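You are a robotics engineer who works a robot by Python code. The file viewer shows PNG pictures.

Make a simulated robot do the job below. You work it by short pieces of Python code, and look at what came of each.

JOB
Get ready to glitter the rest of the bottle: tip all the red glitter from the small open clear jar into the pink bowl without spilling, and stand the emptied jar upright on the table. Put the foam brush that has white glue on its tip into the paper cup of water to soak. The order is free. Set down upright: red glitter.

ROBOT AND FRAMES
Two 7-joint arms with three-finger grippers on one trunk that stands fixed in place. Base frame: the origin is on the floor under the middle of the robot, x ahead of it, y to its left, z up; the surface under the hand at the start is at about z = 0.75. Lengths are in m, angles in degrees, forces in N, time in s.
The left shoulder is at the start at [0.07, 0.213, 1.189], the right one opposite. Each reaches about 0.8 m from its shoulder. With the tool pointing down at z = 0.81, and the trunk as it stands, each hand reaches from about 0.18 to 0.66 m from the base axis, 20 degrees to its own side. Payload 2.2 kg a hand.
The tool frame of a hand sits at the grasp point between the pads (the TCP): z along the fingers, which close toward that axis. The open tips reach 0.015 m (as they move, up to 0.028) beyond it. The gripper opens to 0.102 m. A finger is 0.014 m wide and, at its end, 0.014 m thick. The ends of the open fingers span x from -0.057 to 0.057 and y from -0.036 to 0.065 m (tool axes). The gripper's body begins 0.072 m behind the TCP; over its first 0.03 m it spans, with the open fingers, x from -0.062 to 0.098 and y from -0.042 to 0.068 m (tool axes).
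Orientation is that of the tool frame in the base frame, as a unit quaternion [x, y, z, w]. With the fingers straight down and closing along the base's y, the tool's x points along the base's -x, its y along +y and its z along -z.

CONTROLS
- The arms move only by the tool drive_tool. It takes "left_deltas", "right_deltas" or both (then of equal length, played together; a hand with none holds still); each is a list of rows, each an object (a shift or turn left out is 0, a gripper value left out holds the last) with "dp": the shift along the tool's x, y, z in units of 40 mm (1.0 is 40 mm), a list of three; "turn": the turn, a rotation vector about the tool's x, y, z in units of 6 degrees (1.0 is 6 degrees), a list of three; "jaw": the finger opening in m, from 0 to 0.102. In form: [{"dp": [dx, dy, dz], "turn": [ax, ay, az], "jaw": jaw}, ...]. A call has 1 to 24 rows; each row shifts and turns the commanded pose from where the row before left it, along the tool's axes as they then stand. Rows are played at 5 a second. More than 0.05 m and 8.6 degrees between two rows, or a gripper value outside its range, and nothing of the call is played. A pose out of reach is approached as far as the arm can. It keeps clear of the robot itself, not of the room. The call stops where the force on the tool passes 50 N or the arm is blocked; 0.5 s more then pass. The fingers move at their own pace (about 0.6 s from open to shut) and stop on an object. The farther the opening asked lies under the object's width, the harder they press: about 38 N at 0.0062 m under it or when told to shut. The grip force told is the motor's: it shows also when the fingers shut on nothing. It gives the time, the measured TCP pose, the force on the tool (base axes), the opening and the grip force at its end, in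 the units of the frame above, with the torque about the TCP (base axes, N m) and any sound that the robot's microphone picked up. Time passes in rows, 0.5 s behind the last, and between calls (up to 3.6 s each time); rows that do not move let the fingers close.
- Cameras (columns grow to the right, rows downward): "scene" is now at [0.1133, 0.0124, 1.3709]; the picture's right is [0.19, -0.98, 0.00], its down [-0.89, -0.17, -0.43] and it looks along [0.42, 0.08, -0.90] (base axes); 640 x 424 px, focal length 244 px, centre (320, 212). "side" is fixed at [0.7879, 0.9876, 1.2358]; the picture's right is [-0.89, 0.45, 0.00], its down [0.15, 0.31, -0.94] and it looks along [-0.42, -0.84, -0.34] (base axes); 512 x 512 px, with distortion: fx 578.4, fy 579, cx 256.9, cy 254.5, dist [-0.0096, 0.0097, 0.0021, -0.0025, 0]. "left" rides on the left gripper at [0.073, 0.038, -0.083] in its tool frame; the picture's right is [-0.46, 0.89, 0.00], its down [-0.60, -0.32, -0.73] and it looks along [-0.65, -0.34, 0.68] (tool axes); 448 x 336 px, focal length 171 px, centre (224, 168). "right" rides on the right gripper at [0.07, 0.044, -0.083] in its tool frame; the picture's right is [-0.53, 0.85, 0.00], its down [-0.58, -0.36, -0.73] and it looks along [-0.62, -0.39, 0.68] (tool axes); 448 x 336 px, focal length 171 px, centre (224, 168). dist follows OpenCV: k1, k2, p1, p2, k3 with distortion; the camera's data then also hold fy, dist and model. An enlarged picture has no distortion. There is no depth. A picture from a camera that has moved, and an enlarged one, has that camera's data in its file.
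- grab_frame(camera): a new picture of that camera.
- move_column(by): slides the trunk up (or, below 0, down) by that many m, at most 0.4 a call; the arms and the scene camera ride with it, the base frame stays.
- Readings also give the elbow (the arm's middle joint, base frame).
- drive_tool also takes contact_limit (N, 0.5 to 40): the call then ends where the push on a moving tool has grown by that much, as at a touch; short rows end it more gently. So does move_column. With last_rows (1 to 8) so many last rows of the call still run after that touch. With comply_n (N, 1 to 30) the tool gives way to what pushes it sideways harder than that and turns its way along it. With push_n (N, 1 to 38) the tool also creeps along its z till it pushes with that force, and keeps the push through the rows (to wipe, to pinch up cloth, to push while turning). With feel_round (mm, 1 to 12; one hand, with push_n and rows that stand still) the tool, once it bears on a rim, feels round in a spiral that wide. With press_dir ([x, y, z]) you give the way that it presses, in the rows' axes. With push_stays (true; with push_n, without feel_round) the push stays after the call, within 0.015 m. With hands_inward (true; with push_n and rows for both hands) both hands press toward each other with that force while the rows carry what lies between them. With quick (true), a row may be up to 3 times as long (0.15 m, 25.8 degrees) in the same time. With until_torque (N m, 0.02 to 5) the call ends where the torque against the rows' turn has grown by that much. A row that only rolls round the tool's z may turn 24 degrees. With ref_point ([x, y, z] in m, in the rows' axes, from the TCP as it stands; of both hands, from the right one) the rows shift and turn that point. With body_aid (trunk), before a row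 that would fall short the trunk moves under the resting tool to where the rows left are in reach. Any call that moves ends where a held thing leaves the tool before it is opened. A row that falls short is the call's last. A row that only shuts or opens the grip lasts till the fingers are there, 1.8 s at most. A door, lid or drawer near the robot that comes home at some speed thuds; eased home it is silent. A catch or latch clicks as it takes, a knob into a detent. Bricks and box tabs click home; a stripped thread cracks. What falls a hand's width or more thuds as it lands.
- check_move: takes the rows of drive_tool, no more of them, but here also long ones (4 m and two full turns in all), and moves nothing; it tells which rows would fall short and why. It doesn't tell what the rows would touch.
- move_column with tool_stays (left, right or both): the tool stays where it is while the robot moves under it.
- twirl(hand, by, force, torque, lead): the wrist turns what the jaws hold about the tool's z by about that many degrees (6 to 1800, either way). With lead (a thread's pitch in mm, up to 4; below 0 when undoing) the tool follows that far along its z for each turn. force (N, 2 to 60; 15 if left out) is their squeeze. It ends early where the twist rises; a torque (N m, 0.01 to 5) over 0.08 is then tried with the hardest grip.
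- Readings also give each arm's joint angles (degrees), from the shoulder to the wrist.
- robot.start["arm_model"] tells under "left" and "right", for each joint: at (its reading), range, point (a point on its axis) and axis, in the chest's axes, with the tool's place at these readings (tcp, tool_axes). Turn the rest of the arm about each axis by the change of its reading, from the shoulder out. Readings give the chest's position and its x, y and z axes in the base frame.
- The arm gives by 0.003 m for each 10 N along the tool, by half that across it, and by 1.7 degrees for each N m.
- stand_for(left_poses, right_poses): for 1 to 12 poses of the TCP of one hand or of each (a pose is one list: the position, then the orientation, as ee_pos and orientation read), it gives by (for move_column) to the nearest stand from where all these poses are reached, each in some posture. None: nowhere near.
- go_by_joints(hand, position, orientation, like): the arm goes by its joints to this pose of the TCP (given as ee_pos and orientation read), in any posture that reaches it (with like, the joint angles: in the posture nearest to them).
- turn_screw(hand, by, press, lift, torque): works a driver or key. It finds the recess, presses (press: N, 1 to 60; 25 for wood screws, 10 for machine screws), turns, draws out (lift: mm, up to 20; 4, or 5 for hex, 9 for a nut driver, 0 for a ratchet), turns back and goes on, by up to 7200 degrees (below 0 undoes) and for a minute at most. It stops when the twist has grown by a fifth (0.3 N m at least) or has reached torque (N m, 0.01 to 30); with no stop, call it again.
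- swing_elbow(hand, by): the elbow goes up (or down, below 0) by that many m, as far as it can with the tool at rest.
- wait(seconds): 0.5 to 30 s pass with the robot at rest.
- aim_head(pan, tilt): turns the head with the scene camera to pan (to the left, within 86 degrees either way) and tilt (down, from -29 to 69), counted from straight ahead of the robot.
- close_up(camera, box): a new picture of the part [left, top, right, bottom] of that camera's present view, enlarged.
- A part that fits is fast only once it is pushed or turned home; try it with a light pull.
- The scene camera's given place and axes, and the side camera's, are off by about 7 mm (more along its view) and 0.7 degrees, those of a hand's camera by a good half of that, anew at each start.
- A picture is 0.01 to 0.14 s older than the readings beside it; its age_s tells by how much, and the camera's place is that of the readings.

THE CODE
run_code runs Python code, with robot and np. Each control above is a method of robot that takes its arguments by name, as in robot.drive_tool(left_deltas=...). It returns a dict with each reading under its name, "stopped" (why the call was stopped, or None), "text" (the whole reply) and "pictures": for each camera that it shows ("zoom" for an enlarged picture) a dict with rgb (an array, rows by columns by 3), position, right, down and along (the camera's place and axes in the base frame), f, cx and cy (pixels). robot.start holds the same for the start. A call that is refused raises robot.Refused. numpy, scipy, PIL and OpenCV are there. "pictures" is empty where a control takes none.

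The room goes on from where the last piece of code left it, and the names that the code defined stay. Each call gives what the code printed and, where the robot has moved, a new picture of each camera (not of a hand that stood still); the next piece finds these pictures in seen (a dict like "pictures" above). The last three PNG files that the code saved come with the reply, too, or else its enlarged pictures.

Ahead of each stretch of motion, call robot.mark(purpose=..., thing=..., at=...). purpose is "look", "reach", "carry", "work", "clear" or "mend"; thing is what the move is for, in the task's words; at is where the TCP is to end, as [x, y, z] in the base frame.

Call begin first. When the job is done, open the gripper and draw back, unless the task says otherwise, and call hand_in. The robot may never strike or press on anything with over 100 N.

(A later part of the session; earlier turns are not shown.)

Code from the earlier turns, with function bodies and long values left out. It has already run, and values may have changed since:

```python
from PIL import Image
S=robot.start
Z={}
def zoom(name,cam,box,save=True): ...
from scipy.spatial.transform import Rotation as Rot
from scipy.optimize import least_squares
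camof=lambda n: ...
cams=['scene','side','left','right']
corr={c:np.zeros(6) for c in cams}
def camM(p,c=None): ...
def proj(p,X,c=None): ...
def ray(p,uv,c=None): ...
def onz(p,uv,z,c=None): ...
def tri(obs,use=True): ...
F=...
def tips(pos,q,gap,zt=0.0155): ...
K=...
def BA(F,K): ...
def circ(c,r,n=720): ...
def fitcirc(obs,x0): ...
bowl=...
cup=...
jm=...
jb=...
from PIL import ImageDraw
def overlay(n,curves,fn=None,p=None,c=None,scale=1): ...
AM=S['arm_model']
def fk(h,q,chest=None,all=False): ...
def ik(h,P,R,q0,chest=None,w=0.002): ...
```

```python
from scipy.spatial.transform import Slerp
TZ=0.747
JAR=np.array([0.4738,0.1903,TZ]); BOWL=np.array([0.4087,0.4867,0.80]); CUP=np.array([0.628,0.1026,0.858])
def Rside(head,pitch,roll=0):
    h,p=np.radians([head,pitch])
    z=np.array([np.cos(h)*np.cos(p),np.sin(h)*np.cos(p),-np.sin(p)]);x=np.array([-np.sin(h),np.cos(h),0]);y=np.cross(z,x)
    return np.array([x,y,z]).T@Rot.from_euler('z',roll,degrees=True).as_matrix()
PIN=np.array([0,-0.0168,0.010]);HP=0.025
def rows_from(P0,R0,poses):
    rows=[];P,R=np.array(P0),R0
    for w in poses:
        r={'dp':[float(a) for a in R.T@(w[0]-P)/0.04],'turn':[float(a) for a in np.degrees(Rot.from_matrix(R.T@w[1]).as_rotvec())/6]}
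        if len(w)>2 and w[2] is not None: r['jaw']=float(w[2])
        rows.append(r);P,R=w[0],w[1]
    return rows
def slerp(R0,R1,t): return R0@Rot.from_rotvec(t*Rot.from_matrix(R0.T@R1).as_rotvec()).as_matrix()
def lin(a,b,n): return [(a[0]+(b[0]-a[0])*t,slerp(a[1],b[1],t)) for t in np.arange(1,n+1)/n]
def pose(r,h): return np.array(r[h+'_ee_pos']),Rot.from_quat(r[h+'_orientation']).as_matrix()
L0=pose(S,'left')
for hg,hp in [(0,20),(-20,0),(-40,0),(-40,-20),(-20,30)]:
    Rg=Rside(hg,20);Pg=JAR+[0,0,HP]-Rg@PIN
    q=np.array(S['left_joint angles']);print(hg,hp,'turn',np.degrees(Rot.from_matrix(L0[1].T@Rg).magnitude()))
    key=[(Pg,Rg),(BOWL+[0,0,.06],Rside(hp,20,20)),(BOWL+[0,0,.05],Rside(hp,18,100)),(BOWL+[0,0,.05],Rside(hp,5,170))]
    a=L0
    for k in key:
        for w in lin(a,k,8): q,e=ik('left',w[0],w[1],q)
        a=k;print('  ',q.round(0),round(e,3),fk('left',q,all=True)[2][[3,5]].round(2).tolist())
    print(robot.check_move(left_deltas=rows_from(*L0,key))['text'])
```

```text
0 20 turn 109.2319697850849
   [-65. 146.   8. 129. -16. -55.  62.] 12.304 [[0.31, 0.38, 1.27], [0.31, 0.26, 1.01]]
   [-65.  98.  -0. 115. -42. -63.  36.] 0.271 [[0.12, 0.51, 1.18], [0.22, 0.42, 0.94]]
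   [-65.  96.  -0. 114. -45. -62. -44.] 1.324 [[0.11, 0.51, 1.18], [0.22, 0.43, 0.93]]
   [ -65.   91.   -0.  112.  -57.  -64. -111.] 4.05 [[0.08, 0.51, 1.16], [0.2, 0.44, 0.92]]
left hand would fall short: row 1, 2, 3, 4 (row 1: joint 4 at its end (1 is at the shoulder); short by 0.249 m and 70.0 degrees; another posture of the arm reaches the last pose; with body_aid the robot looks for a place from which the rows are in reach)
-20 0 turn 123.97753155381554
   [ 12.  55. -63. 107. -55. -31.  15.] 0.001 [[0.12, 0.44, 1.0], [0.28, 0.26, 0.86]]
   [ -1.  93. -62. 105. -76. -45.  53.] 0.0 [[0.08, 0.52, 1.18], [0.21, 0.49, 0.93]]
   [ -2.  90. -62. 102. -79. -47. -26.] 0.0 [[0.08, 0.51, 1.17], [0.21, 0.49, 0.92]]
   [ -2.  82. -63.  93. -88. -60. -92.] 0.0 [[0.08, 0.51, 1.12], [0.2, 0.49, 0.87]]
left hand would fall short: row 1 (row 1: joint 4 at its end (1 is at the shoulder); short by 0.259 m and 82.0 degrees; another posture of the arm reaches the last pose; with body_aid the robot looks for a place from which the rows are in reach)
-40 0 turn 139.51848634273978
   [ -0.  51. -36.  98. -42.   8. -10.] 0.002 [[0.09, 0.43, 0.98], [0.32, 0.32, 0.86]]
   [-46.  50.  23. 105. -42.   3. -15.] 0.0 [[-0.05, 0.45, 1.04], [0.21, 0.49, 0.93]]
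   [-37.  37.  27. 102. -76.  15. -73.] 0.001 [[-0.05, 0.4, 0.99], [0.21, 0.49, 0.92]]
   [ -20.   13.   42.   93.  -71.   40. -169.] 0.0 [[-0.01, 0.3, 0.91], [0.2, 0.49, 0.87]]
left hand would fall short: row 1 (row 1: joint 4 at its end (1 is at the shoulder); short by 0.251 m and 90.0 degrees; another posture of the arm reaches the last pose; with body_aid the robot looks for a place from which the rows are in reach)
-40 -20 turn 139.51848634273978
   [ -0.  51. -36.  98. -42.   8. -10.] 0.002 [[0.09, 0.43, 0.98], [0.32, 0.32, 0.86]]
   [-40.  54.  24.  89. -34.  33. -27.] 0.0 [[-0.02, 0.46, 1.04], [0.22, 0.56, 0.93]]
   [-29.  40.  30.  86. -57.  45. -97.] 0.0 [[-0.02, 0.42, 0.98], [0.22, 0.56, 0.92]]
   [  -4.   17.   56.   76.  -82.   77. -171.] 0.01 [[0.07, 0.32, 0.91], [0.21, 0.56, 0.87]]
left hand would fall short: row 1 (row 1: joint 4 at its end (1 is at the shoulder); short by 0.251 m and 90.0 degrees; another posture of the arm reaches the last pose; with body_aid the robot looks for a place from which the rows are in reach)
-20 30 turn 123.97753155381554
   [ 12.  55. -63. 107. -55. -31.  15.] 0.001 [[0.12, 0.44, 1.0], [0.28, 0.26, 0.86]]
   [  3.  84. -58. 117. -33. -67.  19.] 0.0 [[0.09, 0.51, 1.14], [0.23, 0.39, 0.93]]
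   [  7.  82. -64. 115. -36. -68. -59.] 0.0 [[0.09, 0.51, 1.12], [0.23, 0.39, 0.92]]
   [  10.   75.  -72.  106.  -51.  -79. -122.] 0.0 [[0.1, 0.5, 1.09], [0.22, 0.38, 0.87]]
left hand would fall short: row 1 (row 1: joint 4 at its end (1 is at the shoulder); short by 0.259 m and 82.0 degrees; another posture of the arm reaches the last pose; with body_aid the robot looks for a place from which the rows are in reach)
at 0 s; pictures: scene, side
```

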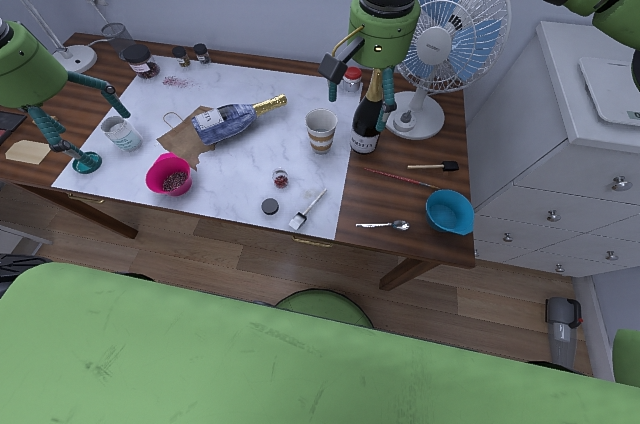

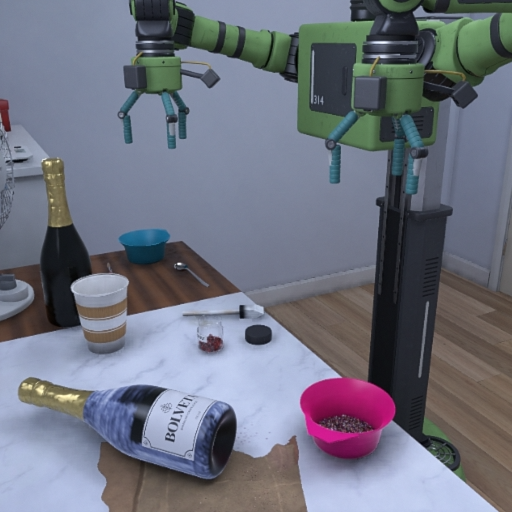

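```python
from scipy.interpolate import CubicSpline
def tipz(gap):
    rk=gap/2+0.007+0.008; return 0.028-0.056+np.sqrt(0.056**2-(rk-0.030)**2)
def hand_spheres(gap):
    r=gap/2+0.007;zt=tipz(gap);P=[]
    for a in np.radians([90,-30,210]):
        e=np.array([np.cos(a),np.sin(a),0]);ez=np.array([0,0,1.])
        for z in np.linspace(zt-0.048,zt-0.004,10): P.append([*(e*r+ez*z),0.0075])
        k=e*(r+0.008)+ez*(zt-0.048);b=e*0.030+ez*-0.076
        P.append([*k,0.011])
        for t in np.linspace(0,1,10): P.append([*(k+(b-k)*t),0.009])
    for z in np.linspace(-0.074,-0.14,8):
        for a in np.linspace(0,2*np.pi,36): P.append([0.043*np.cos(a),0.043*np.sin(a),z,0.002])
    for z in np.linspace(-0.074,-0.115,4):
        for y in np.linspace(-.02,.02,5):
            for x in (-0.05,-0.061): P.append([x,y,z,0.002])
    P.append([0.075,0.043,-0.09,0.027])
    return np.array(P)
def jar_pts():
    return np.vstack([circ([0,0,h],r,24) for h,r in [(0,.022),(.012,.022),(.025,.022),(.036,.022),(.051,.019)]])
HG=-5;Rg=Rside(HG,20);Pg=JAR+[0,0,HP]-Rg@PIN
toT=lambda X:(X-Pg)@Rg
JP=toT(JAR+jar_pts());MOUTH=toT(JAR+[0,0,.051]);AX=Rg.T@np.array([0,0,1.])
HS=np.vstack([hand_spheres(0.052),np.c_[JP,np.zeros(len(JP))]])
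bowlpts=np.vstack([circ(BOWL,0.059,120),circ(BOWL-[0,0,.01],0.053,120),circ(BOWL-[0,0,.025],0.05,120),circ(BOWL-[0,0,.04],0.048,120)])
def clear(P,R,HS,pts):
    W=P+HS[:,:3]@R.T
    d=np.linalg.norm(W[:,None]-pts[None],axis=2)-HS[:,3:4]
    return d.min(),(W[:,2]-HS[:,3]).min()
def lip(R):
    a=R@AX;g=np.array([0,0,-1.]);d=g-a*(g@a);d/=np.linalg.norm(d)+1e-9
    return R@MOUTH+0.018*d,np.degrees(np.arccos(a[2])),a
for roll,pitch in [(30,20),(50,20),(70,20),(90,20),(110,18),(130,14),(150,8),(165,4),(180,0)]:
    R=Rside(15,pitch,roll);l,tilt,a=lip(R)
    ah=a[:2]/np.linalg.norm(a[:2])
    for z in np.arange(0.90,0.79,-0.001):
        P=np.r_[BOWL[:2]-0.012*ah,z]-l
        c,zm=clear(P,R,HS,bowlpts)
        if c<0.009 or zm<0.778: break
    print(roll,pitch,'tilt',round(tilt),'lipz',round(z,3),'P',P,'c',round(c,3),round(zm,3),ah)
def wristpath(a,b,n,bulge):
    w0=a[0]-a[1][:,2]*0.214;w1=b[0]-b[1][:,2]*0.214;out=[]
    for s in np.arange(1,n+1)/n:
        t=0.5*s+0.5*(3*s*s-2*s**3)
        R=slerp(a[1],b[1],t);w=w0+(w1-w0)*t+np.array(bulge)*4*t*(1-t)
        out.append((w+R[:,2]*0.214,R))
    return out
hd=np.array([np.cos(np.radians(HG)),np.sin(np.radians(HG)),0])
Ppre=Pg-0.05*hd+[0,0,0.04]
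path=wristpath(L0,(Ppre,Rg),18,[0.04,0.03,0])
q=np.array(S['left_joint angles'])
for w in path:
    q,e=ik('left',w[0],w[1],q);print(w[0],q.round(0),round(e,2))
rest=[(Pg,Rg),(Pg+[0,0,.09],Rg),(BOWL+[0,0,.07],Rside(15,20,20)),(BOWL+[0,0.03,.04],Rside(15,18,100)),(BOWL+[0,0,.055],Rside(15,0,180))]
print(robot.check_move(left_deltas=rows_from(*L0,path+rest))['text'])
```

```text
30 20 tilt 28 lipz 0.845 P [0.3998 0.517  0.8477] c 0.009 0.798 [ 0.1696 -0.9855]
50 20 tilt 47 lipz 0.839 P [0.402  0.5158 0.8479] c 0.009 0.801 [ 0.1035 -0.9946]
70 20 tilt 65 lipz 0.833 P [0.4045 0.5127 0.8473] c 0.008 0.801 [ 0.0267 -0.9996]
90 20 tilt 83 lipz 0.825 P [0.4067 0.5079 0.8433] c 0.008 0.801 [-0.0677 -0.9977]
110 18 tilt 102 lipz 0.816 P [0.4082 0.5018 0.8365] c 0.008 0.796 [-0.1853 -0.9827]
130 14 tilt 120 lipz 0.807 P [0.4082 0.4952 0.8276] c 0.009 0.786 [-0.3187 -0.9479]
150 8 tilt 139 lipz 0.823 P [0.4067 0.4889 0.8414] c 0.009 0.798 [-0.4831 -0.8756]
165 4 tilt 152 lipz 0.832 P [0.4049 0.4857 0.8479] c 0.009 0.799 [-0.6944 -0.7195]
180 0 tilt 160 lipz 0.838 P [0.4029 0.4851 0.8518] c 0.008 0.782 [-0.9659 -0.2588]
[0.3321 0.4182 1.061 ] [ 24. 108. -18. 121. 105. -86.  22.] 0.0
[0.3429 0.4216 1.0463] [ 23. 107. -19. 122. 100. -83.  20.] 0.0
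[0.3554 0.4243 1.0299] [ 22. 105. -20. 124.  94. -80.  19.] 0.0
[0.3691 0.4257 1.0124] [ 20. 103. -22. 125.  87. -76.  18.] 0.0
[0.3835 0.425  0.9944] [ 18. 101. -23. 126.  79. -73.  17.] 0.0
[0.3979 0.4217 0.9766] [ 16.  98. -24. 128.  69. -70.  16.] 0.0
[0.4116 0.4151 0.9593] [ 14.  95. -26. 129.  59. -68.  16.] 0.0
[0.424  0.4051 0.9427] [ 12.  91. -28. 130.  48. -66.  15.] 0.0
[0.4344 0.3914 0.9272] [ 10.  87. -30. 131.  36. -65.  14.] 0.0
[0.4424 0.3742 0.9127] [  8.  82. -32. 132.  24. -64.  13.] 0.0
[0.4475 0.3539 0.8992] [  7.  78. -35. 132.  13. -64.  11.] 0.0
[0.4496 0.331  0.8867] [  5.  73. -38. 132.   2. -62.   9.] 0.0
[0.4489 0.3065 0.875 ] [  3.  69. -41. 132.  -9. -61.   7.] 0.0
[0.4457 0.2813 0.8642] [  2.  65. -44. 130. -19. -60.   5.] 0.0
[0.4404 0.2564 0.8543] [  1.  61. -47. 129. -27. -58.   3.] 0.0
[0.4338 0.233  0.8453] [ -1.  58. -50. 127. -35. -56.   2.] 0.0
[0.4269 0.2122 0.8375] [ -1.  55. -52. 126. -42. -55.   1.] 0.0
[0.4204 0.195  0.8312] [ -2.  53. -54. 124. -47. -54.   1.] 0.0
every row is in reach
at 0 s; pictures: scene, side
```

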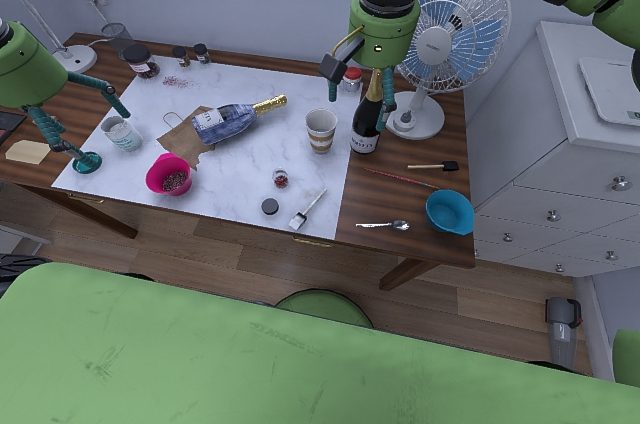

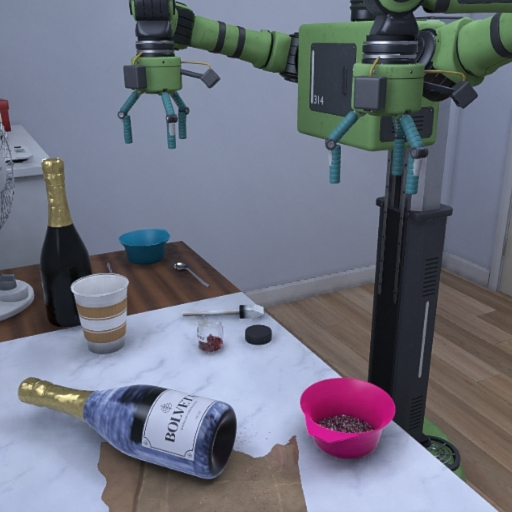

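```python
CMD={'left':L0,'right':pose(S,'right')}
def drive(h,poses,**kw):
    global last
    rows=rows_from(*CMD[h],poses)
    r=robot.drive_tool(**{h+'_deltas':rows},**kw);last=r
    m=pose(r,h)
    print('stopped',r['stopped'],'| pos',m[0],'err',m[0]-poses[-1][0],'ang',np.degrees(Rot.from_matrix(m[1]@poses[-1][1].T).as_rotvec()).round(2))
    print({k:v for k,v in r.items() if k.startswith(h) or k in('t','chest position') or 'sound' in k})
    CMD[h]=m
    return r
print(min(clear(w[0],w[1],hand_spheres(0.1),bowlpts)[0] for w in path))
robot.mark(purpose='reach',thing='small open clear jar of red glitter',at=[float(a) for a in Pg])
r=drive('left',[(w[0],w[1],0.08 if i>=6 else 0.1) for i,w in enumerate(path)])
print(r['text'])
```

```text
0.06615322748210911
stopped None | pos [0.4188 0.1951 0.8311] err [-0.0016  0.0001 -0.0001] ang [ 0.04 -0.06 -0.01]
{'t': 4.2, 'left_ee_pos': [0.4188, 0.1951, 0.8311], 'left_orientation': [0.604, 0.553, 0.388, 0.423], 'left_force': [-0.4, 0.2, -0.4], 'left_torque': [0.02, 0.01, 0.04], 'left_finger_gap': 0.0778, 'left_grip_force': 0.1, 'left_joint angles': [-3.7, 52.2, -52.4, 124.4, -47.8, -53.2, -0.3], 'left_elbow': [0.072, 0.4377, 0.9875], "left joints allow a turn about the tool's z of": [190.0, -290.0], 'chest position': [-0.0011, -0.0007, 1.1893]}
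t: 4.2
left_ee_pos: [0.4188, 0.1951, 0.8311]
left_orientation: [0.604, 0.553, 0.388, 0.423]
left_force: [-0.4, 0.2, -0.4]
left_torque: [0.02, 0.01, 0.04]
left_finger_gap: 0.0778
left_grip_force: 0.1
left_joint angles: [-3.7, 52.2, -52.4, 124.4, -47.8, -53.2, -0.3]
left_elbow: [0.072, 0.4377, 0.9875]
right_ee_pos: [0.4774, -0.0048, 1.0735]
right_orientation: [0.0, 1.0, 0.0, 0.0]
right_force: [0.1, 0.3, -0.5]
right_torque: [0.0, 0.02, 0.01]
right_finger_gap: 0.0996
right_grip_force: 0.1
right_joint angles: [103.6, 13.9, -89.9, 84.6, -77.1, 94.5, -108.7]
right_elbow: [0.3599, -0.2593, 1.2582]
left joints allow a turn about the tool's z of: [190.0, -290.0]
trunk travel left (down, up): [-0.727, 0.213]
chest position: [-0.0011, -0.0007, 1.1893]
chest axes: [[1.0, 0.0, 0.0], [0.0, 1.0, 0.0], [0.0, 0.0, 1.0]]
head pan, tilt: [11.1, 64.8]
at 4 s; pictures: scene, left, side
```

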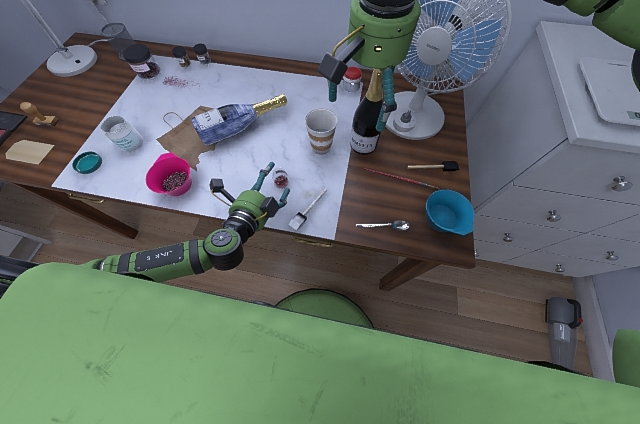

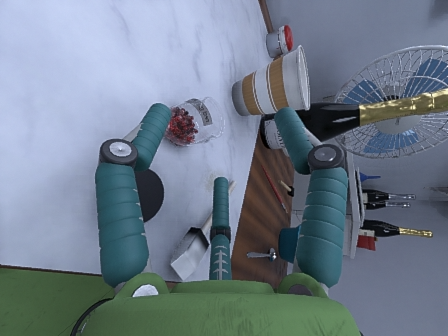

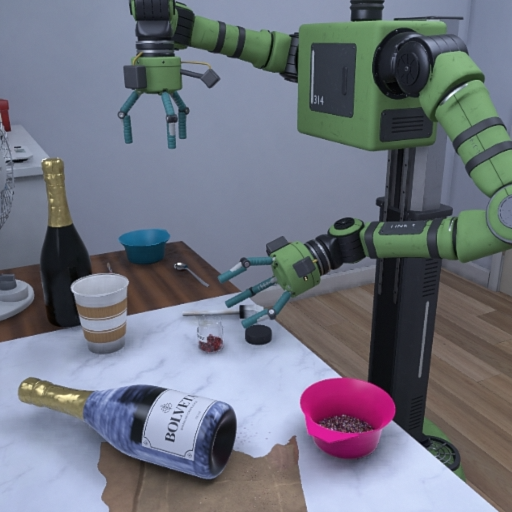

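```python
zoom('d9','side',[185,245,295,355],False);zoom('s9','scene',[235,155,315,208],False);zoom('l4','left',[130,70,310,205],False)
Pm,Rm=CMD['left']
T=tips(Pm,last['left_orientation'],0.0778,tipz(0.0778))
def ring(c,R,r=0.007): 
    t=np.linspace(0,2*np.pi,12);return c+np.c_[r*np.cos(t),r*np.sin(t),0*t]@R.T
cur=[circ(JAR+[0,0,.051],.019,30),circ(JAR+[0,0,.001],.0215,30)]+[ring(t,Rm) for t in T]
def handcorr(h,R):
    R0=pose(S,h)[1];D=R@R0.T;return np.r_[D@corr[h][:3],D@corr[h][3:]]
overlay('d9',cur,scale=2);overlay('s9',cur,scale=2);overlay('l4',cur,p=Z['l4'],c=handcorr('left',Rm),scale=2)
```

```text
d9 (512, 512, 3) {'position': array([0.7879, 0.9876, 1.2358]), 'right': array([-0.8941,  0.4479,  0.    ]), 'down': array([ 0.1529,  0.3051, -0.94  ]), 'along': array([-0.421 , -0.8404, -0.3413]), 'f': 2693.0, 'cx': 334.5, 'cy': 44.4, 'age_s': 0.11}
s9 (424, 640, 3) {'position': array([0.1133, 0.0123, 1.3709]), 'right': array([ 0.1922, -0.9814,  0.    ]), 'down': array([-0.8877, -0.1739, -0.4263]), 'along': array([ 0.4183,  0.082 , -0.9046]), 'f': 1952.7, 'cx': 680.0, 'cy': 456.0, 'age_s': 0.043}
l4 (336, 448, 3) {'position': array([0.3614, 0.2731, 0.8963]), 'right': array([ 0.2572, -0.4912,  0.8323]), 'down': array([-0.8457, -0.5311, -0.0521]), 'along': array([ 0.4676, -0.6905, -0.5519]), 'f': 425.9, 'cx': 234.0, 'cy': 243.9, 'age_s': 0.043}
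at 4 s; pictures: d9_o.png, s9_o.png, l4_o.png
```

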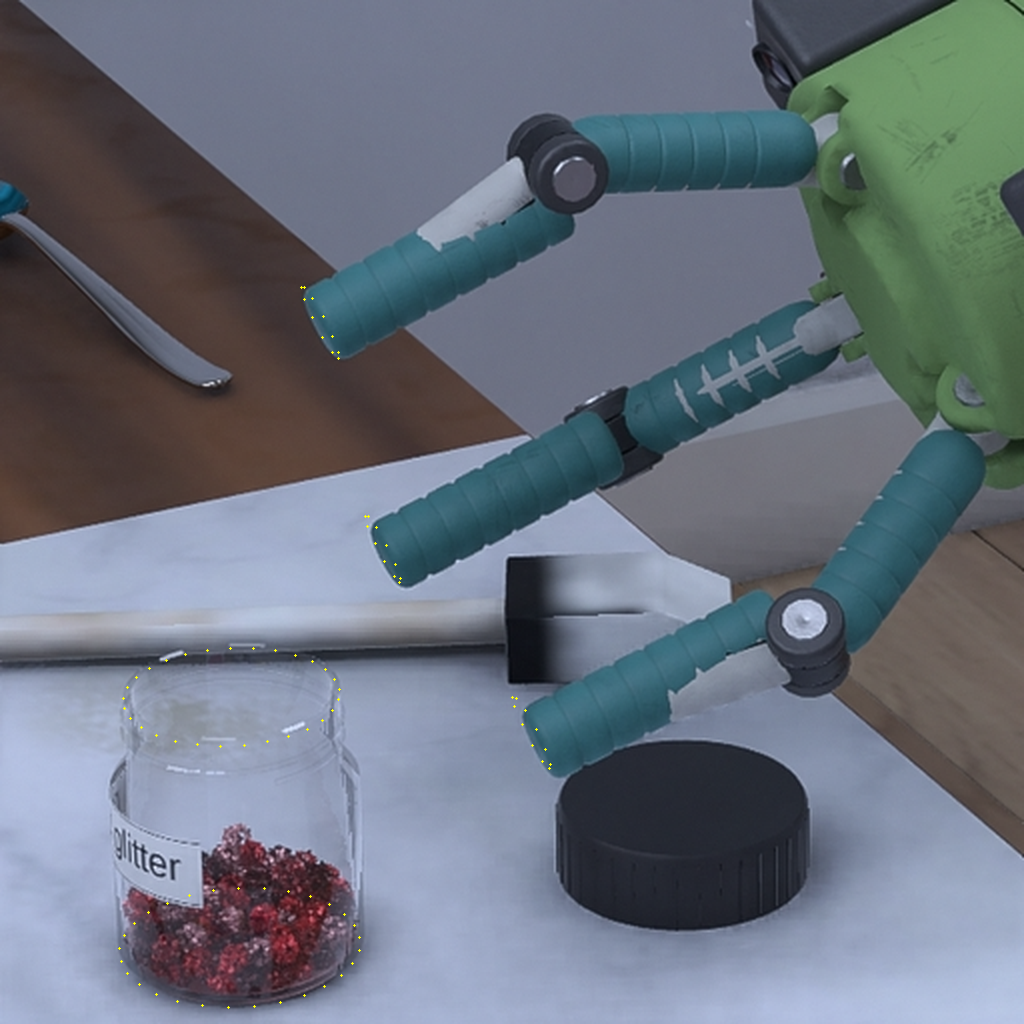

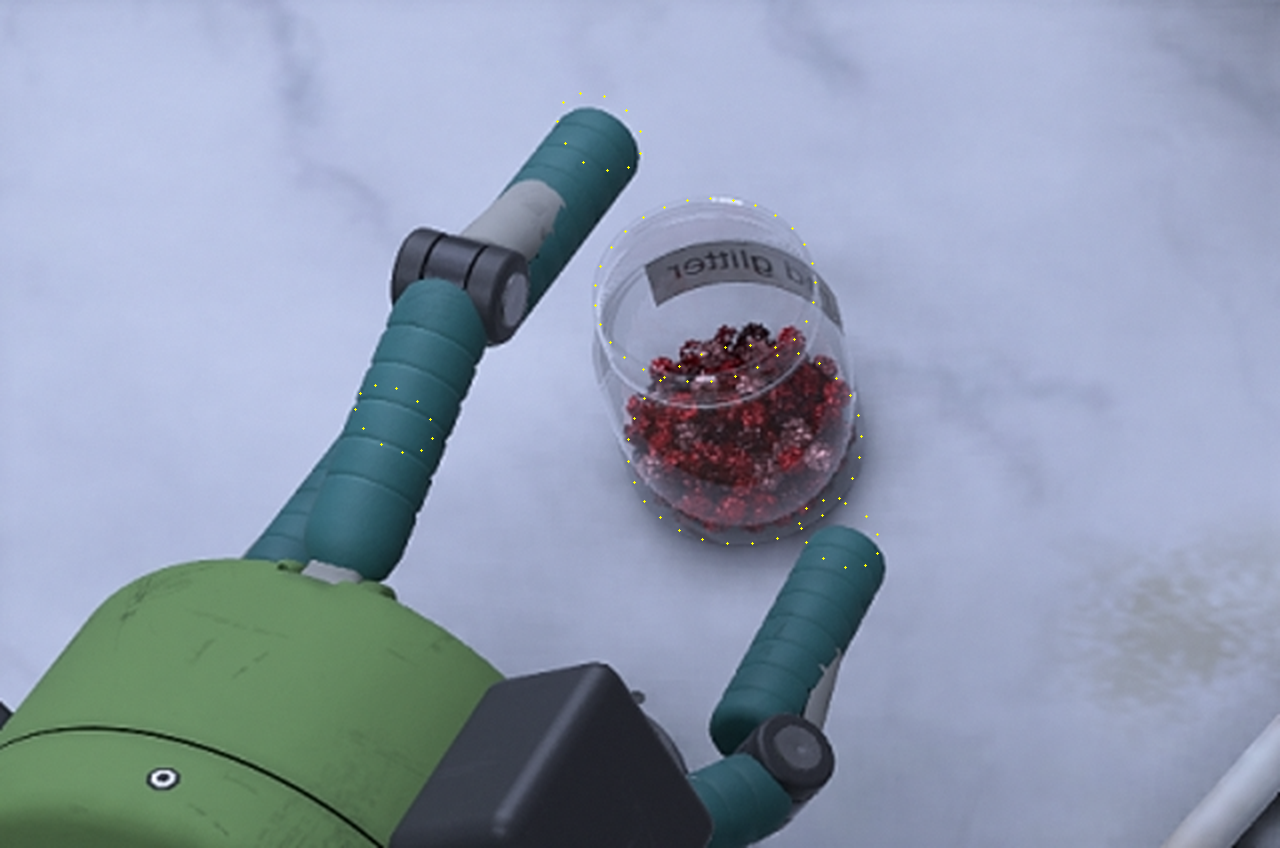

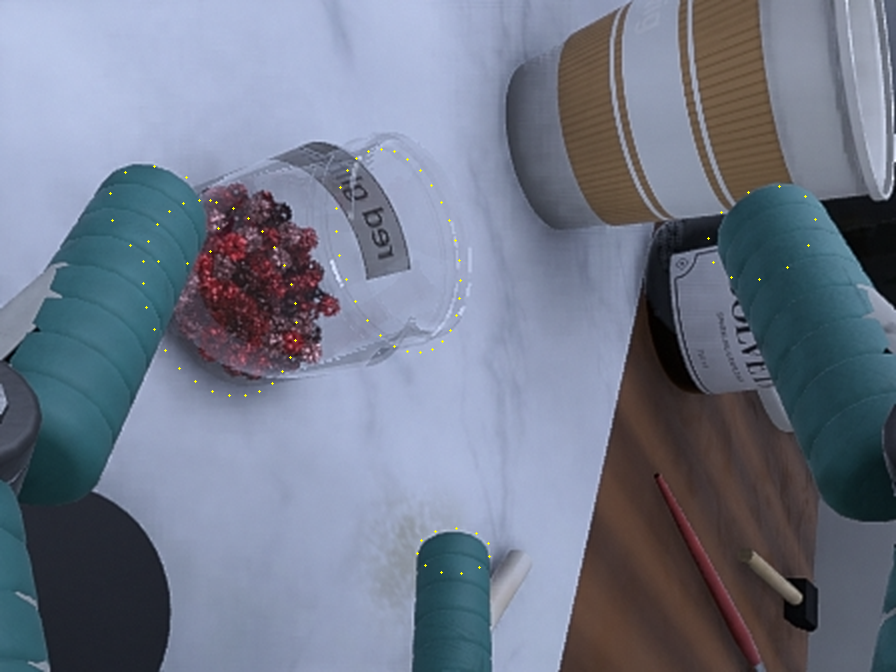

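```python
JAR=np.array([0.476,0.191,0.7478]);Pg=JAR+[0,0,HP]-Rg@PIN
P0=CMD['left'][0];d=Pg-P0
ps=[(P0+d*np.array([a,a,b]),Rg,0.08) for a,b in [(.15,.25),(.36,.52),(.58,.75),(.78,.9),(.92,.97),(1,1)]]
ps+=[(Pg,Rg,g) for g in (0.068,0.058,0.050,0.050)]
r=drive('left',ps)
zoom('d10','side',[175,275,275,365]);zoom('s10','scene',[240,155,320,208]);zoom('l5','left',[130,70,330,220])
```

```text
stopped None | pos [0.4733 0.1917 0.7938] err [0.0009 0.0004 0.0018] ang [ 0.   -0.06 -0.24]
{'t': 7.3, 'left_ee_pos': [0.4733, 0.1917, 0.7938], 'left_orientation': [0.605, 0.552, 0.387, 0.424], 'left_force': [-0.6, -0.3, -0.4], 'left_mean force': [-0.3, -0.07, 0.09], 'left_torque': [-0.01, -0.01, 0.05], 'left_finger_gap': 0.0484, 'left_grip_force': 0.1, 'left_joint angles': [4.4, 45.1, -53.6, 109.5, -46.9, -45.8, 1.9], 'left_elbow': [0.1043, 0.4126, 0.9596], "left joints allow a turn about the tool's z of": [220.0, -270.0], 'chest position': [-0.0011, -0.0007, 1.1893]}
d10 (512, 512, 3) {'position': array([0.7879, 0.9876, 1.2358]), 'right': array([-0.8941,  0.4479,  0.    ]), 'down': array([ 0.1529,  0.3051, -0.94  ]), 'along': array([-0.421 , -0.8404, -0.3413]), 'f': 2963.4, 'cx': 419.0, 'cy': -79.1, 'age_s': 0.081}
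s10 (424, 640, 3) {'position': array([0.1133, 0.0124, 1.3709]), 'right': array([ 0.1922, -0.9814,  0.    ]), 'down': array([-0.8877, -0.1739, -0.4263]), 'along': array([ 0.4183,  0.0819, -0.9046]), 'f': 1952.7, 'cx': 640.0, 'cy': 456.0, 'age_s': 0.047}
l5 (336, 448, 3) {'position': array([0.4165, 0.2709, 0.8568]), 'right': array([ 0.2574, -0.4912,  0.8322]), 'down': array([-0.8461, -0.5305, -0.0513]), 'along': array([ 0.4667, -0.6909, -0.5521]), 'f': 383.3, 'cx': 210.6, 'cy': 219.5, 'age_s': 0.047}
at 7 s; pictures: scene, left, side, d10.png, s10.png, l5.png
```

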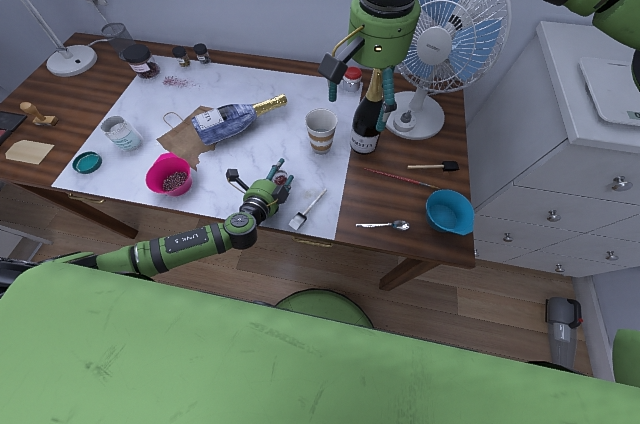

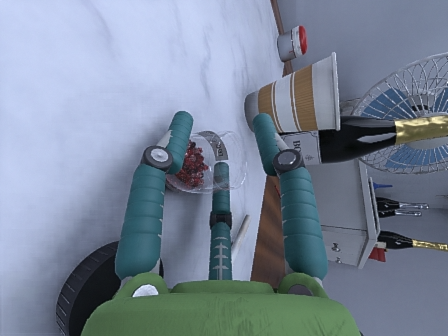

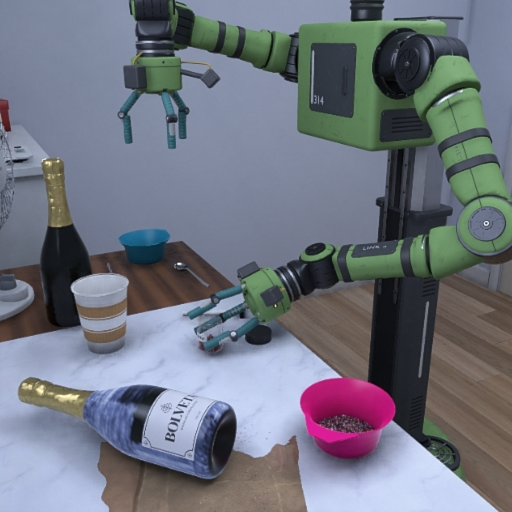

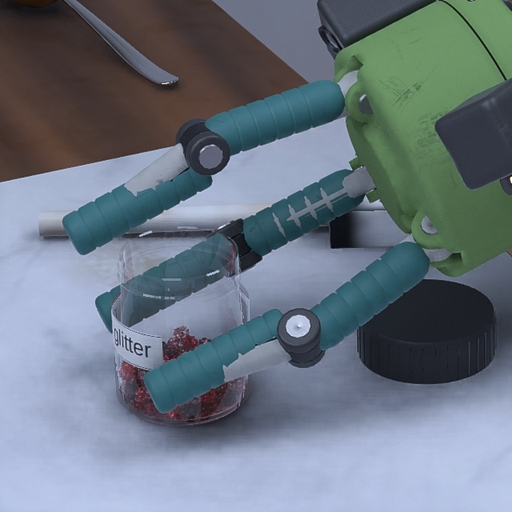

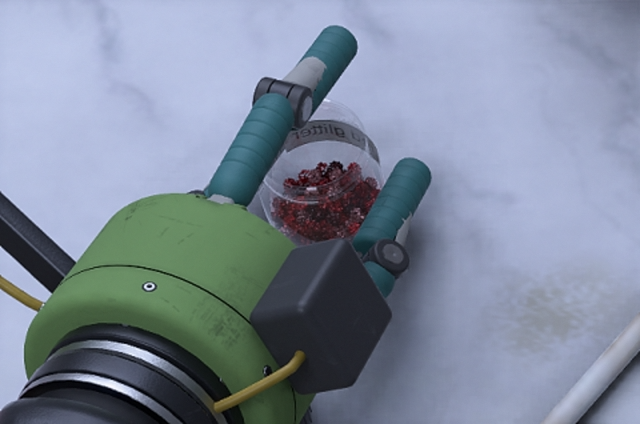

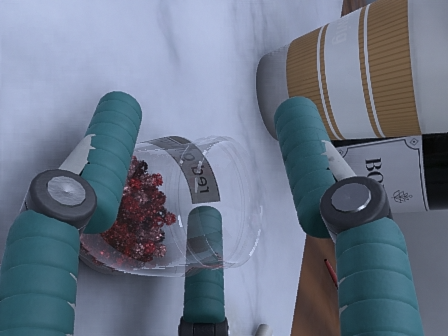

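```python
Pc,Rc=CMD['left']
r=drive('left',[(Pc,Rc,0.046),(Pc,Rc,0.042)])
zoom('d10','side',[175,275,275,365]);zoom('s10','scene',[240,155,320,208]);zoom('l5','left',[130,70,330,220])
```

```text
stopped None | pos [0.4733 0.1917 0.7937] err [ 0.      0.     -0.0001] ang [0. 0. 0.]
{'t': 12.7, 'left_ee_pos': [0.4733, 0.1917, 0.7937], 'left_orientation': [0.605, 0.552, 0.387, 0.424], 'left_force': [-0.2, 0.4, -0.3], 'left_mean force': [0.0, -0.03, -0.2], 'left_torque': [-0.01, 0.02, 0.03], 'left_finger_gap': 0.0453, 'left_grip_force': 19.4, 'left_joint angles': [4.4, 45.1, -53.6, 109.5, -46.9, -45.8, 1.9], 'left_elbow': [0.1043, 0.4126, 0.9596], "left joints allow a turn about the tool's z of": [220.0, -270.0], 'chest position': [-0.0011, -0.0007, 1.1893]}
d10 (512, 512, 3) {'position': array([0.7879, 0.9876, 1.2358]), 'right': array([-0.8941,  0.4479,  0.    ]), 'down': array([ 0.1529,  0.3051, -0.94  ]), 'along': array([-0.421 , -0.8404, -0.3413]), 'f': 2963.4, 'cx': 419.0, 'cy': -79.1, 'age_s': 0.071}
s10 (424, 640, 3) {'position': array([0.1133, 0.0124, 1.3709]), 'right': array([ 0.1922, -0.9814,  0.    ]), 'down': array([-0.8877, -0.1739, -0.4262]), 'along': array([ 0.4183,  0.0819, -0.9046]), 'f': 1952.7, 'cx': 640.0, 'cy': 456.0, 'age_s': 0.037}
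l5 (336, 448, 3) {'position': array([0.4166, 0.2709, 0.8566]), 'right': array([ 0.2576, -0.4913,  0.8321]), 'down': array([-0.8462, -0.5305, -0.0512]), 'along': array([ 0.4666, -0.6909, -0.5523]), 'f': 383.3, 'cx': 210.6, 'cy': 219.5, 'age_s': 0.037}
at 13 s; pictures: scene, side, d10.png, s10.png, l5.png
```

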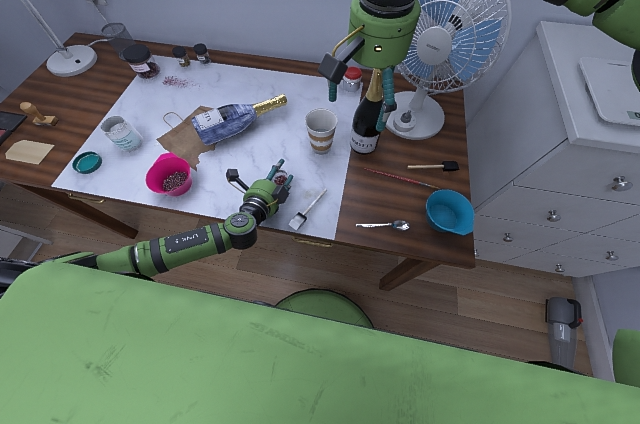

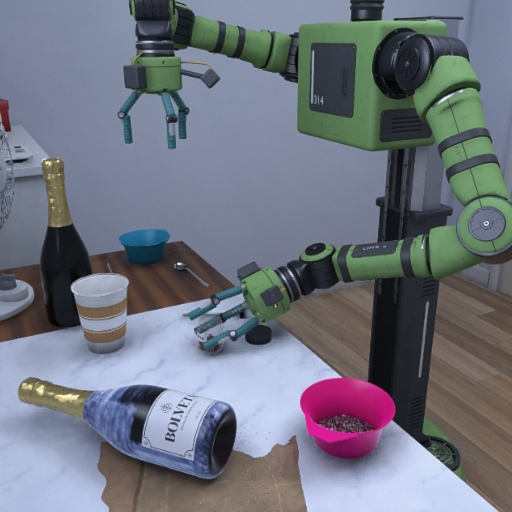

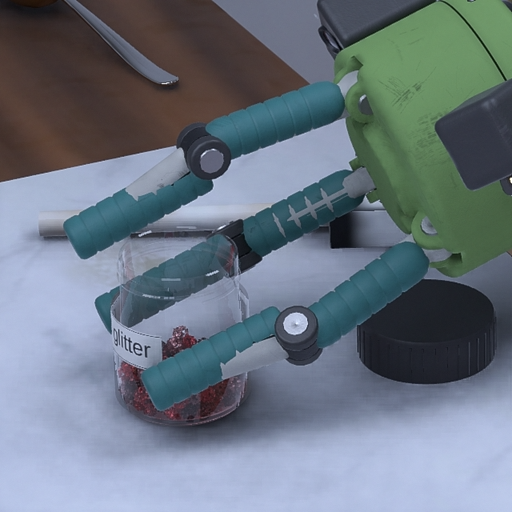

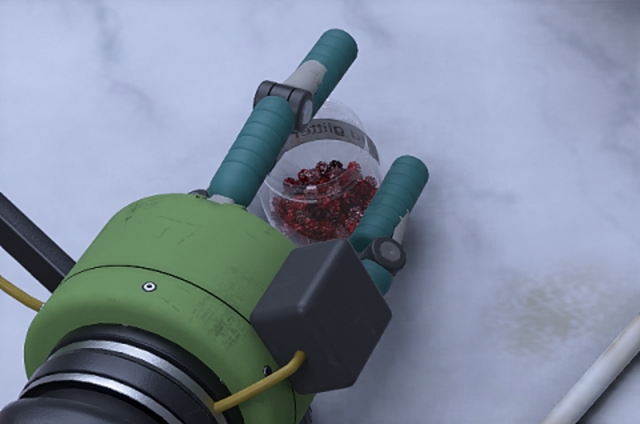

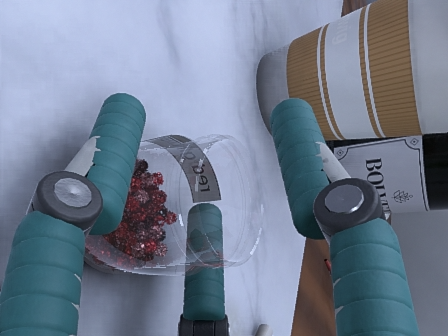

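```python
Pg,Rg=CMD['left'];JARh=JAR+[0,0,0.0005]
JP=toT(JARh+jar_pts());MOUTH=toT(JARh+[0,0,.051]);AX=Rg.T@np.array([0,0,1.])
HS=np.vstack([hand_spheres(0.047),np.c_[JP,np.zeros(len(JP))]])
def pourpose(roll,pitch,z,back=0.012,head=15):
    R=Rside(head,pitch,roll);l,tilt,a=lip(R);ah=a[:2]/np.linalg.norm(a[:2])
    return np.r_[BOWL[:2]+[0.002,0]-back*ah,z]-l,R
E=pourpose(35,20,0.852);print(E[0])
def bez(pts,t):
    p=[np.array(a,float) for a in pts]
    while len(p)>1: p=[a+(b-a)*t for a,b in zip(p,p[1:])]
    return p[0]
sm=lambda s:3*s*s-2*s**3
n=18;carry=[]
for s in np.arange(1,n+1)/n:
    t=0.2*s+0.8*sm(s)
    P=bez([Pg,Pg+[0,0,.11],E[0]+[0.02,-.16,.035],E[0]],t)
    carry.append((P,Rside(HG+20*sm(t),20,35*sm(np.clip((s-.55)/.45,0,1)))))
for w in carry: print(w[0],np.round(clear(*w,HS,bowlpts),3))
ck=robot.check_move(left_deltas=rows_from(*CMD['left'],carry))['text'];print(ck)
assert 'every row' in ck and min(clear(*w,HS,bowlpts)[0] for w in carry)>0.012
robot.mark(purpose='carry',thing='jar of red glitter, to the pink bowl',at=[float(a) for a in E[0]])
r=drive('left',carry)
zoom('d11','side',[270,290,440,470],False);zoom('s11','scene',[110,135,210,225],False);zoom('l6','left',[60,20,360,245],False)
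def jarcur():
    P,R=CMD['left'];W=P+JP@R.T;return [W[:24],W[-24:],circ(BOWL,.059,50)]
overlay('d11',jarcur());overlay('s11',jarcur());overlay('l6',jarcur(),p=Z['l6'],c=handcorr('left',CMD['left'][1]),scale=2)
```

```text
[0.4033 0.5167 0.8575]
[0.4733 0.1919 0.7996] [0.143 0.754]
[0.4729 0.1929 0.8092] [0.147 0.764]
[0.4721 0.1958 0.8212] [0.151 0.776]
[0.4704 0.2016 0.8343] [0.154 0.789]
[0.4676 0.2113 0.8472] [0.155 0.802]
[0.4637 0.2254 0.8588] [0.154 0.813]
[0.4586 0.2441 0.8684] [0.151 0.823]
[0.4525 0.2672 0.8755] [0.133 0.83 ]
[0.4458 0.2942 0.88  ] [0.113 0.835]
[0.4387 0.324  0.8817] [0.091 0.836]
[0.4315 0.3556 0.8812] [0.063 0.835]
[0.4248 0.3875 0.8789] [0.039 0.832]
[0.4188 0.4185 0.8752] [0.031 0.826]
[0.4136 0.4471 0.8709] [0.024 0.821]
[0.4095 0.4723 0.8665] [0.034 0.816]
[0.4064 0.4928 0.8625] [0.032 0.812]
[0.4044 0.5079 0.8593] [0.022 0.809]
[0.4033 0.5167 0.8575] [0.016 0.807]
every row is in reach
stopped None | pos [0.4025 0.5171 0.8566] err [-0.0008  0.0004 -0.0009] ang [-0.1   0.2   0.41]
{'t': 16.9, 'left_ee_pos': [0.4025, 0.5171, 0.8566], 'left_orientation': [0.67, 0.473, 0.538, 0.194], 'left_force': [-0.1, 0.4, 0.7], 'left_torque': [-0.02, 0.02, -0.05], 'left_finger_gap': 0.0453, 'left_grip_force': 19.2, 'left_joint angles': [-19.8, 92.9, -43.7, 108.6, -54.3, -52.7, 26.0], 'left_elbow': [0.0879, 0.518, 1.1781], "left joints allow a turn about the tool's z of": [200.0, -140.0], 'chest position': [-0.0011, -0.0007, 1.1893]}
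d11 (512, 512, 3) {'position': array([0.7879, 0.9876, 1.2358]), 'right': array([-0.8941,  0.4479,  0.    ]), 'down': array([ 0.1529,  0.3051, -0.94  ]), 'along': array([-0.421 , -0.8404, -0.3413]), 'f': 1645.6, 'cx': -24.2, 'cy': -100.9, 'age_s': 0.13}
s11 (424, 640, 3) {'position': array([0.1133, 0.0124, 1.3709]), 'right': array([ 0.1922, -0.9814,  0.    ]), 'down': array([-0.8877, -0.1739, -0.4262]), 'along': array([ 0.4183,  0.0819, -0.9046]), 'f': 1150.0, 'cx': 1073.8, 'cy': 362.8, 'age_s': 0.029}
l6 (336, 448, 3) {'position': array([0.3422, 0.5391, 0.9541]), 'right': array([ 0.3864, -0.8152,  0.4314]), 'down': array([-0.7814, -0.5379, -0.3164]), 'along': array([ 0.49  , -0.2148, -0.8449]), 'f': 255.5, 'cx': 244.9, 'cy': 221.0, 'age_s': 0.03}
at 17 s; pictures: scene, left, side, d11_o.png, s11_o.png, l6_o.png
```

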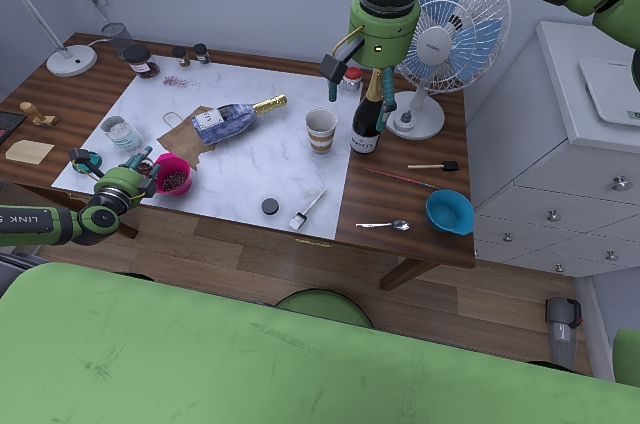

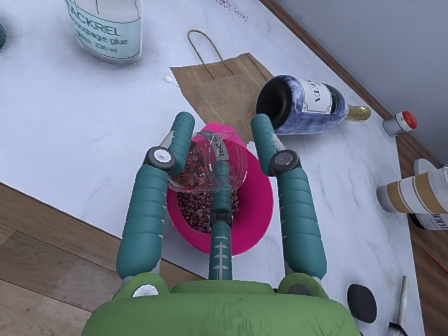

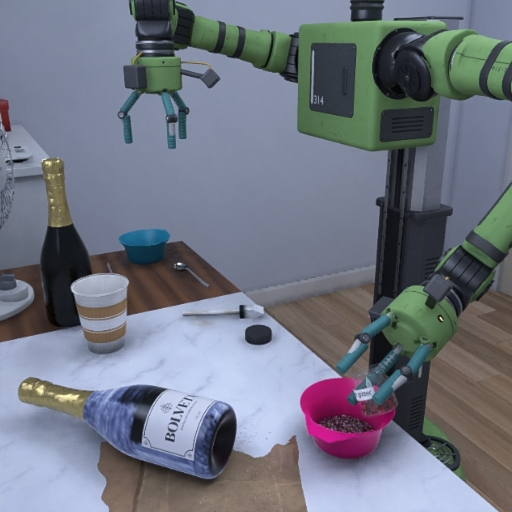

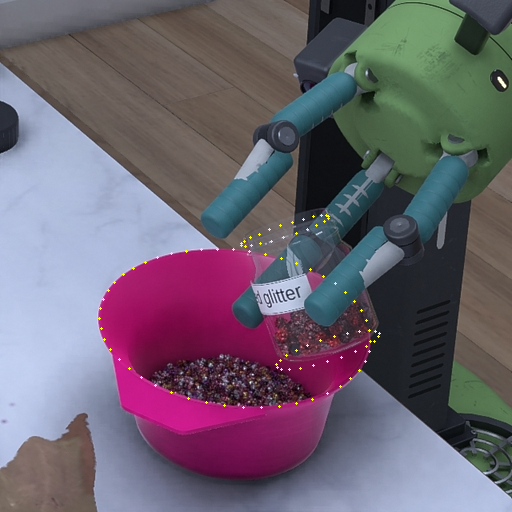

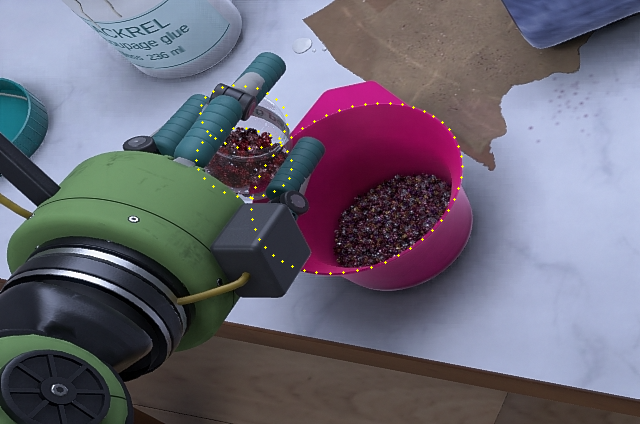

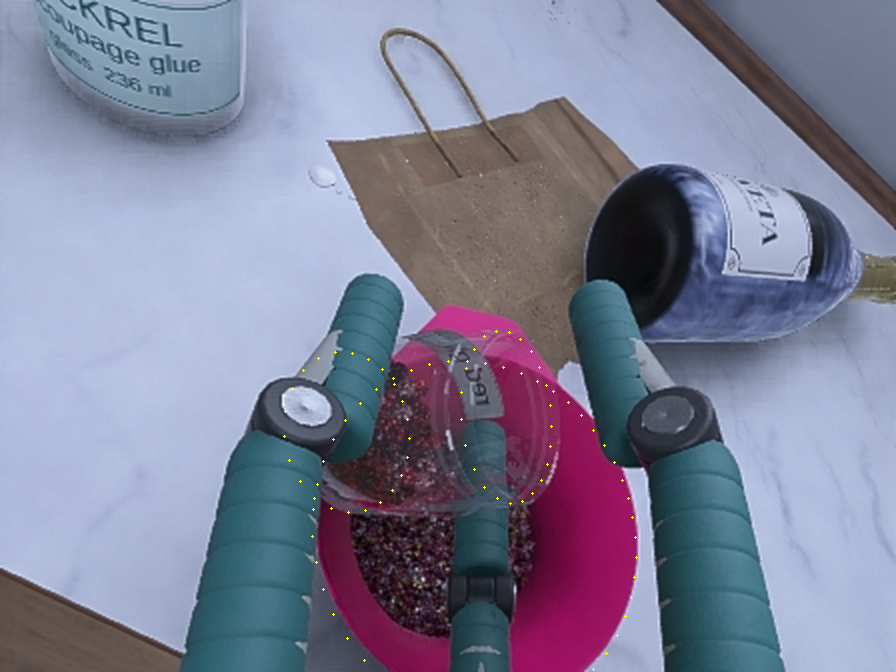

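```python
from scipy.interpolate import PchipInterpolator as PC
kr=[35,50,70,90,110,130,150,165,180]
fp=PC(kr,[20,20,20,19,16,11,5,1,-2]);fz=PC(kr,[.852,.846,.838,.830,.824,.823,.828,.836,.842])
fb=PC(kr,[.012,.012,.012,.012,.012,.011,.008,.005,.004])
pp=lambda a:pourpose(a,float(fp(a)),float(fz(a)),float(fb(a)))
ang=[40,47,55,63,70,76,81]+list(np.arange(85,136,3.5))
pour=[pp(a) for a in ang];print(len(pour))
for a in ang+[140,145,150,155,160,165,170]:
    w=pp(a);print(a,w[0],round(lip(w[1])[1]),np.round(clear(*w,HS,bowlpts),3))
ck=robot.check_move(left_deltas=rows_from(*CMD['left'],pour+[pp(150),pp(170)]))['text'];print(ck)
assert 'every row' in ck and min(clear(*w,HS,bowlpts)[0] for w in pour)>0.008
robot.mark(purpose='work',thing='red glitter, tipped into the pink bowl',at=[float(a) for a in pour[-1][0]])
r=drive('left',pour)
def look():
    zoom('d11','side',[270,310,440,480]);zoom('s11','scene',[125,135,215,210]);zoom('l6','left',[110,80,340,252])
look()
```

```text
22
40 [0.4038 0.5164 0.857 ] 37 [0.015 0.807]
47 [0.4047 0.5156 0.8563] 44 [0.014 0.808]
55 [0.4056 0.5145 0.8553] 51 [0.013 0.809]
63 [0.4066 0.5131 0.8542] 59 [0.012 0.81 ]
70 [0.4074 0.5117 0.853 ] 65 [0.013 0.809]
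76 [0.4081 0.5103 0.8517] 71 [0.015 0.809]
81 [0.4087 0.509  0.8506] 75 [0.017 0.808]
85.0 [0.4091 0.5079 0.8496] 79 [0.017 0.808]
88.5 [0.4094 0.507  0.8489] 82 [0.016 0.808]
92.0 [0.4097 0.5059 0.8481] 85 [0.016 0.809]
95.5 [0.41   0.5049 0.8472] 89 [0.016 0.809]
99.0 [0.4103 0.5038 0.8462] 92 [0.016 0.807]
102.5 [0.4105 0.5027 0.8454] 95 [0.016 0.804]
106.0 [0.4106 0.5015 0.8447] 99 [0.017 0.803]
109.5 [0.4107 0.5004 0.8442] 102 [0.018 0.801]
113.0 [0.4108 0.4992 0.844 ] 105 [0.019 0.8  ]
116.5 [0.4108 0.4979 0.8438] 109 [0.02  0.799]
120.0 [0.4107 0.4965 0.8435] 112 [0.021 0.798]
123.5 [0.4105 0.4951 0.8432] 115 [0.022 0.797]
127.0 [0.4103 0.4937 0.8429] 119 [0.022 0.797]
130.5 [0.4101 0.4923 0.8426] 122 [0.021 0.796]
134.0 [0.4098 0.4908 0.8426] 126 [0.019 0.796]
140 [0.409  0.4881 0.8432] 132 [0.015 0.797]
145 [0.4081 0.4859 0.844 ] 137 [0.013 0.799]
150 [0.4071 0.4838 0.8449] 141 [0.011 0.802]
155 [0.4059 0.4818 0.8462] 146 [0.009 0.802]
160 [0.4043 0.4801 0.8482] 150 [0.009 0.802]
165 [0.4025 0.4792 0.8499] 154 [0.009 0.802]
170 [0.4007 0.4792 0.8512] 158 [0.008 0.795]
every row is in reach
stopped None | pos [0.4089 0.4905 0.8419] err [-0.0009 -0.0003 -0.0007] ang [-0.1   0.04 -0.27]
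{'t': 21.9, 'left_ee_pos': [0.4089, 0.4905, 0.8419], 'left_orientation': [0.741, -0.193, 0.561, -0.315], 'left_force': [-0.7, 0.8, -0.3], 'left_torque': [0.01, -0.01, -0.01], 'left_finger_gap': 0.0453, 'left_grip_force': 18.9, 'left_joint angles': [-16.9, 79.7, -44.1, 103.3, -65.7, -59.2, -76.4], 'left_elbow': [0.0665, 0.5043, 1.1122], "left joints allow a turn about the tool's z of": [90.0, -250.0], 'chest position': [-0.0011, -0.0007, 1.1893]}
d11 (512, 512, 3) {'position': array([0.7879, 0.9876, 1.2358]), 'right': array([-0.8941,  0.4479,  0.    ]), 'down': array([ 0.1529,  0.3051, -0.94  ]), 'along': array([-0.421 , -0.8404, -0.3413]), 'f': 1735.4, 'cx': -39.5, 'cy': -165.3, 'age_s': 0.101}
s11 (424, 640, 3) {'position': array([0.1133, 0.0124, 1.3709]), 'right': array([ 0.1922, -0.9814,  0.    ]), 'down': array([-0.8877, -0.1739, -0.4262]), 'along': array([ 0.4183,  0.0819, -0.9046]), 'f': 1379.9, 'cx': 1168.0, 'cy': 435.3, 'age_s': 0.022}
l6 (336, 448, 3) {'position': array([0.3548, 0.3949, 0.8825]), 'right': array([-0.0757, -0.3483, -0.9343]), 'down': array([-0.8967,  0.4335, -0.089 ]), 'along': array([ 0.436 ,  0.8312, -0.3452]), 'f': 333.3, 'cx': 222.1, 'cy': 171.9, 'age_s': 0.042}
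at 23 s; pictures: scene, left, side, d11.png, s11.png, l6.png
```

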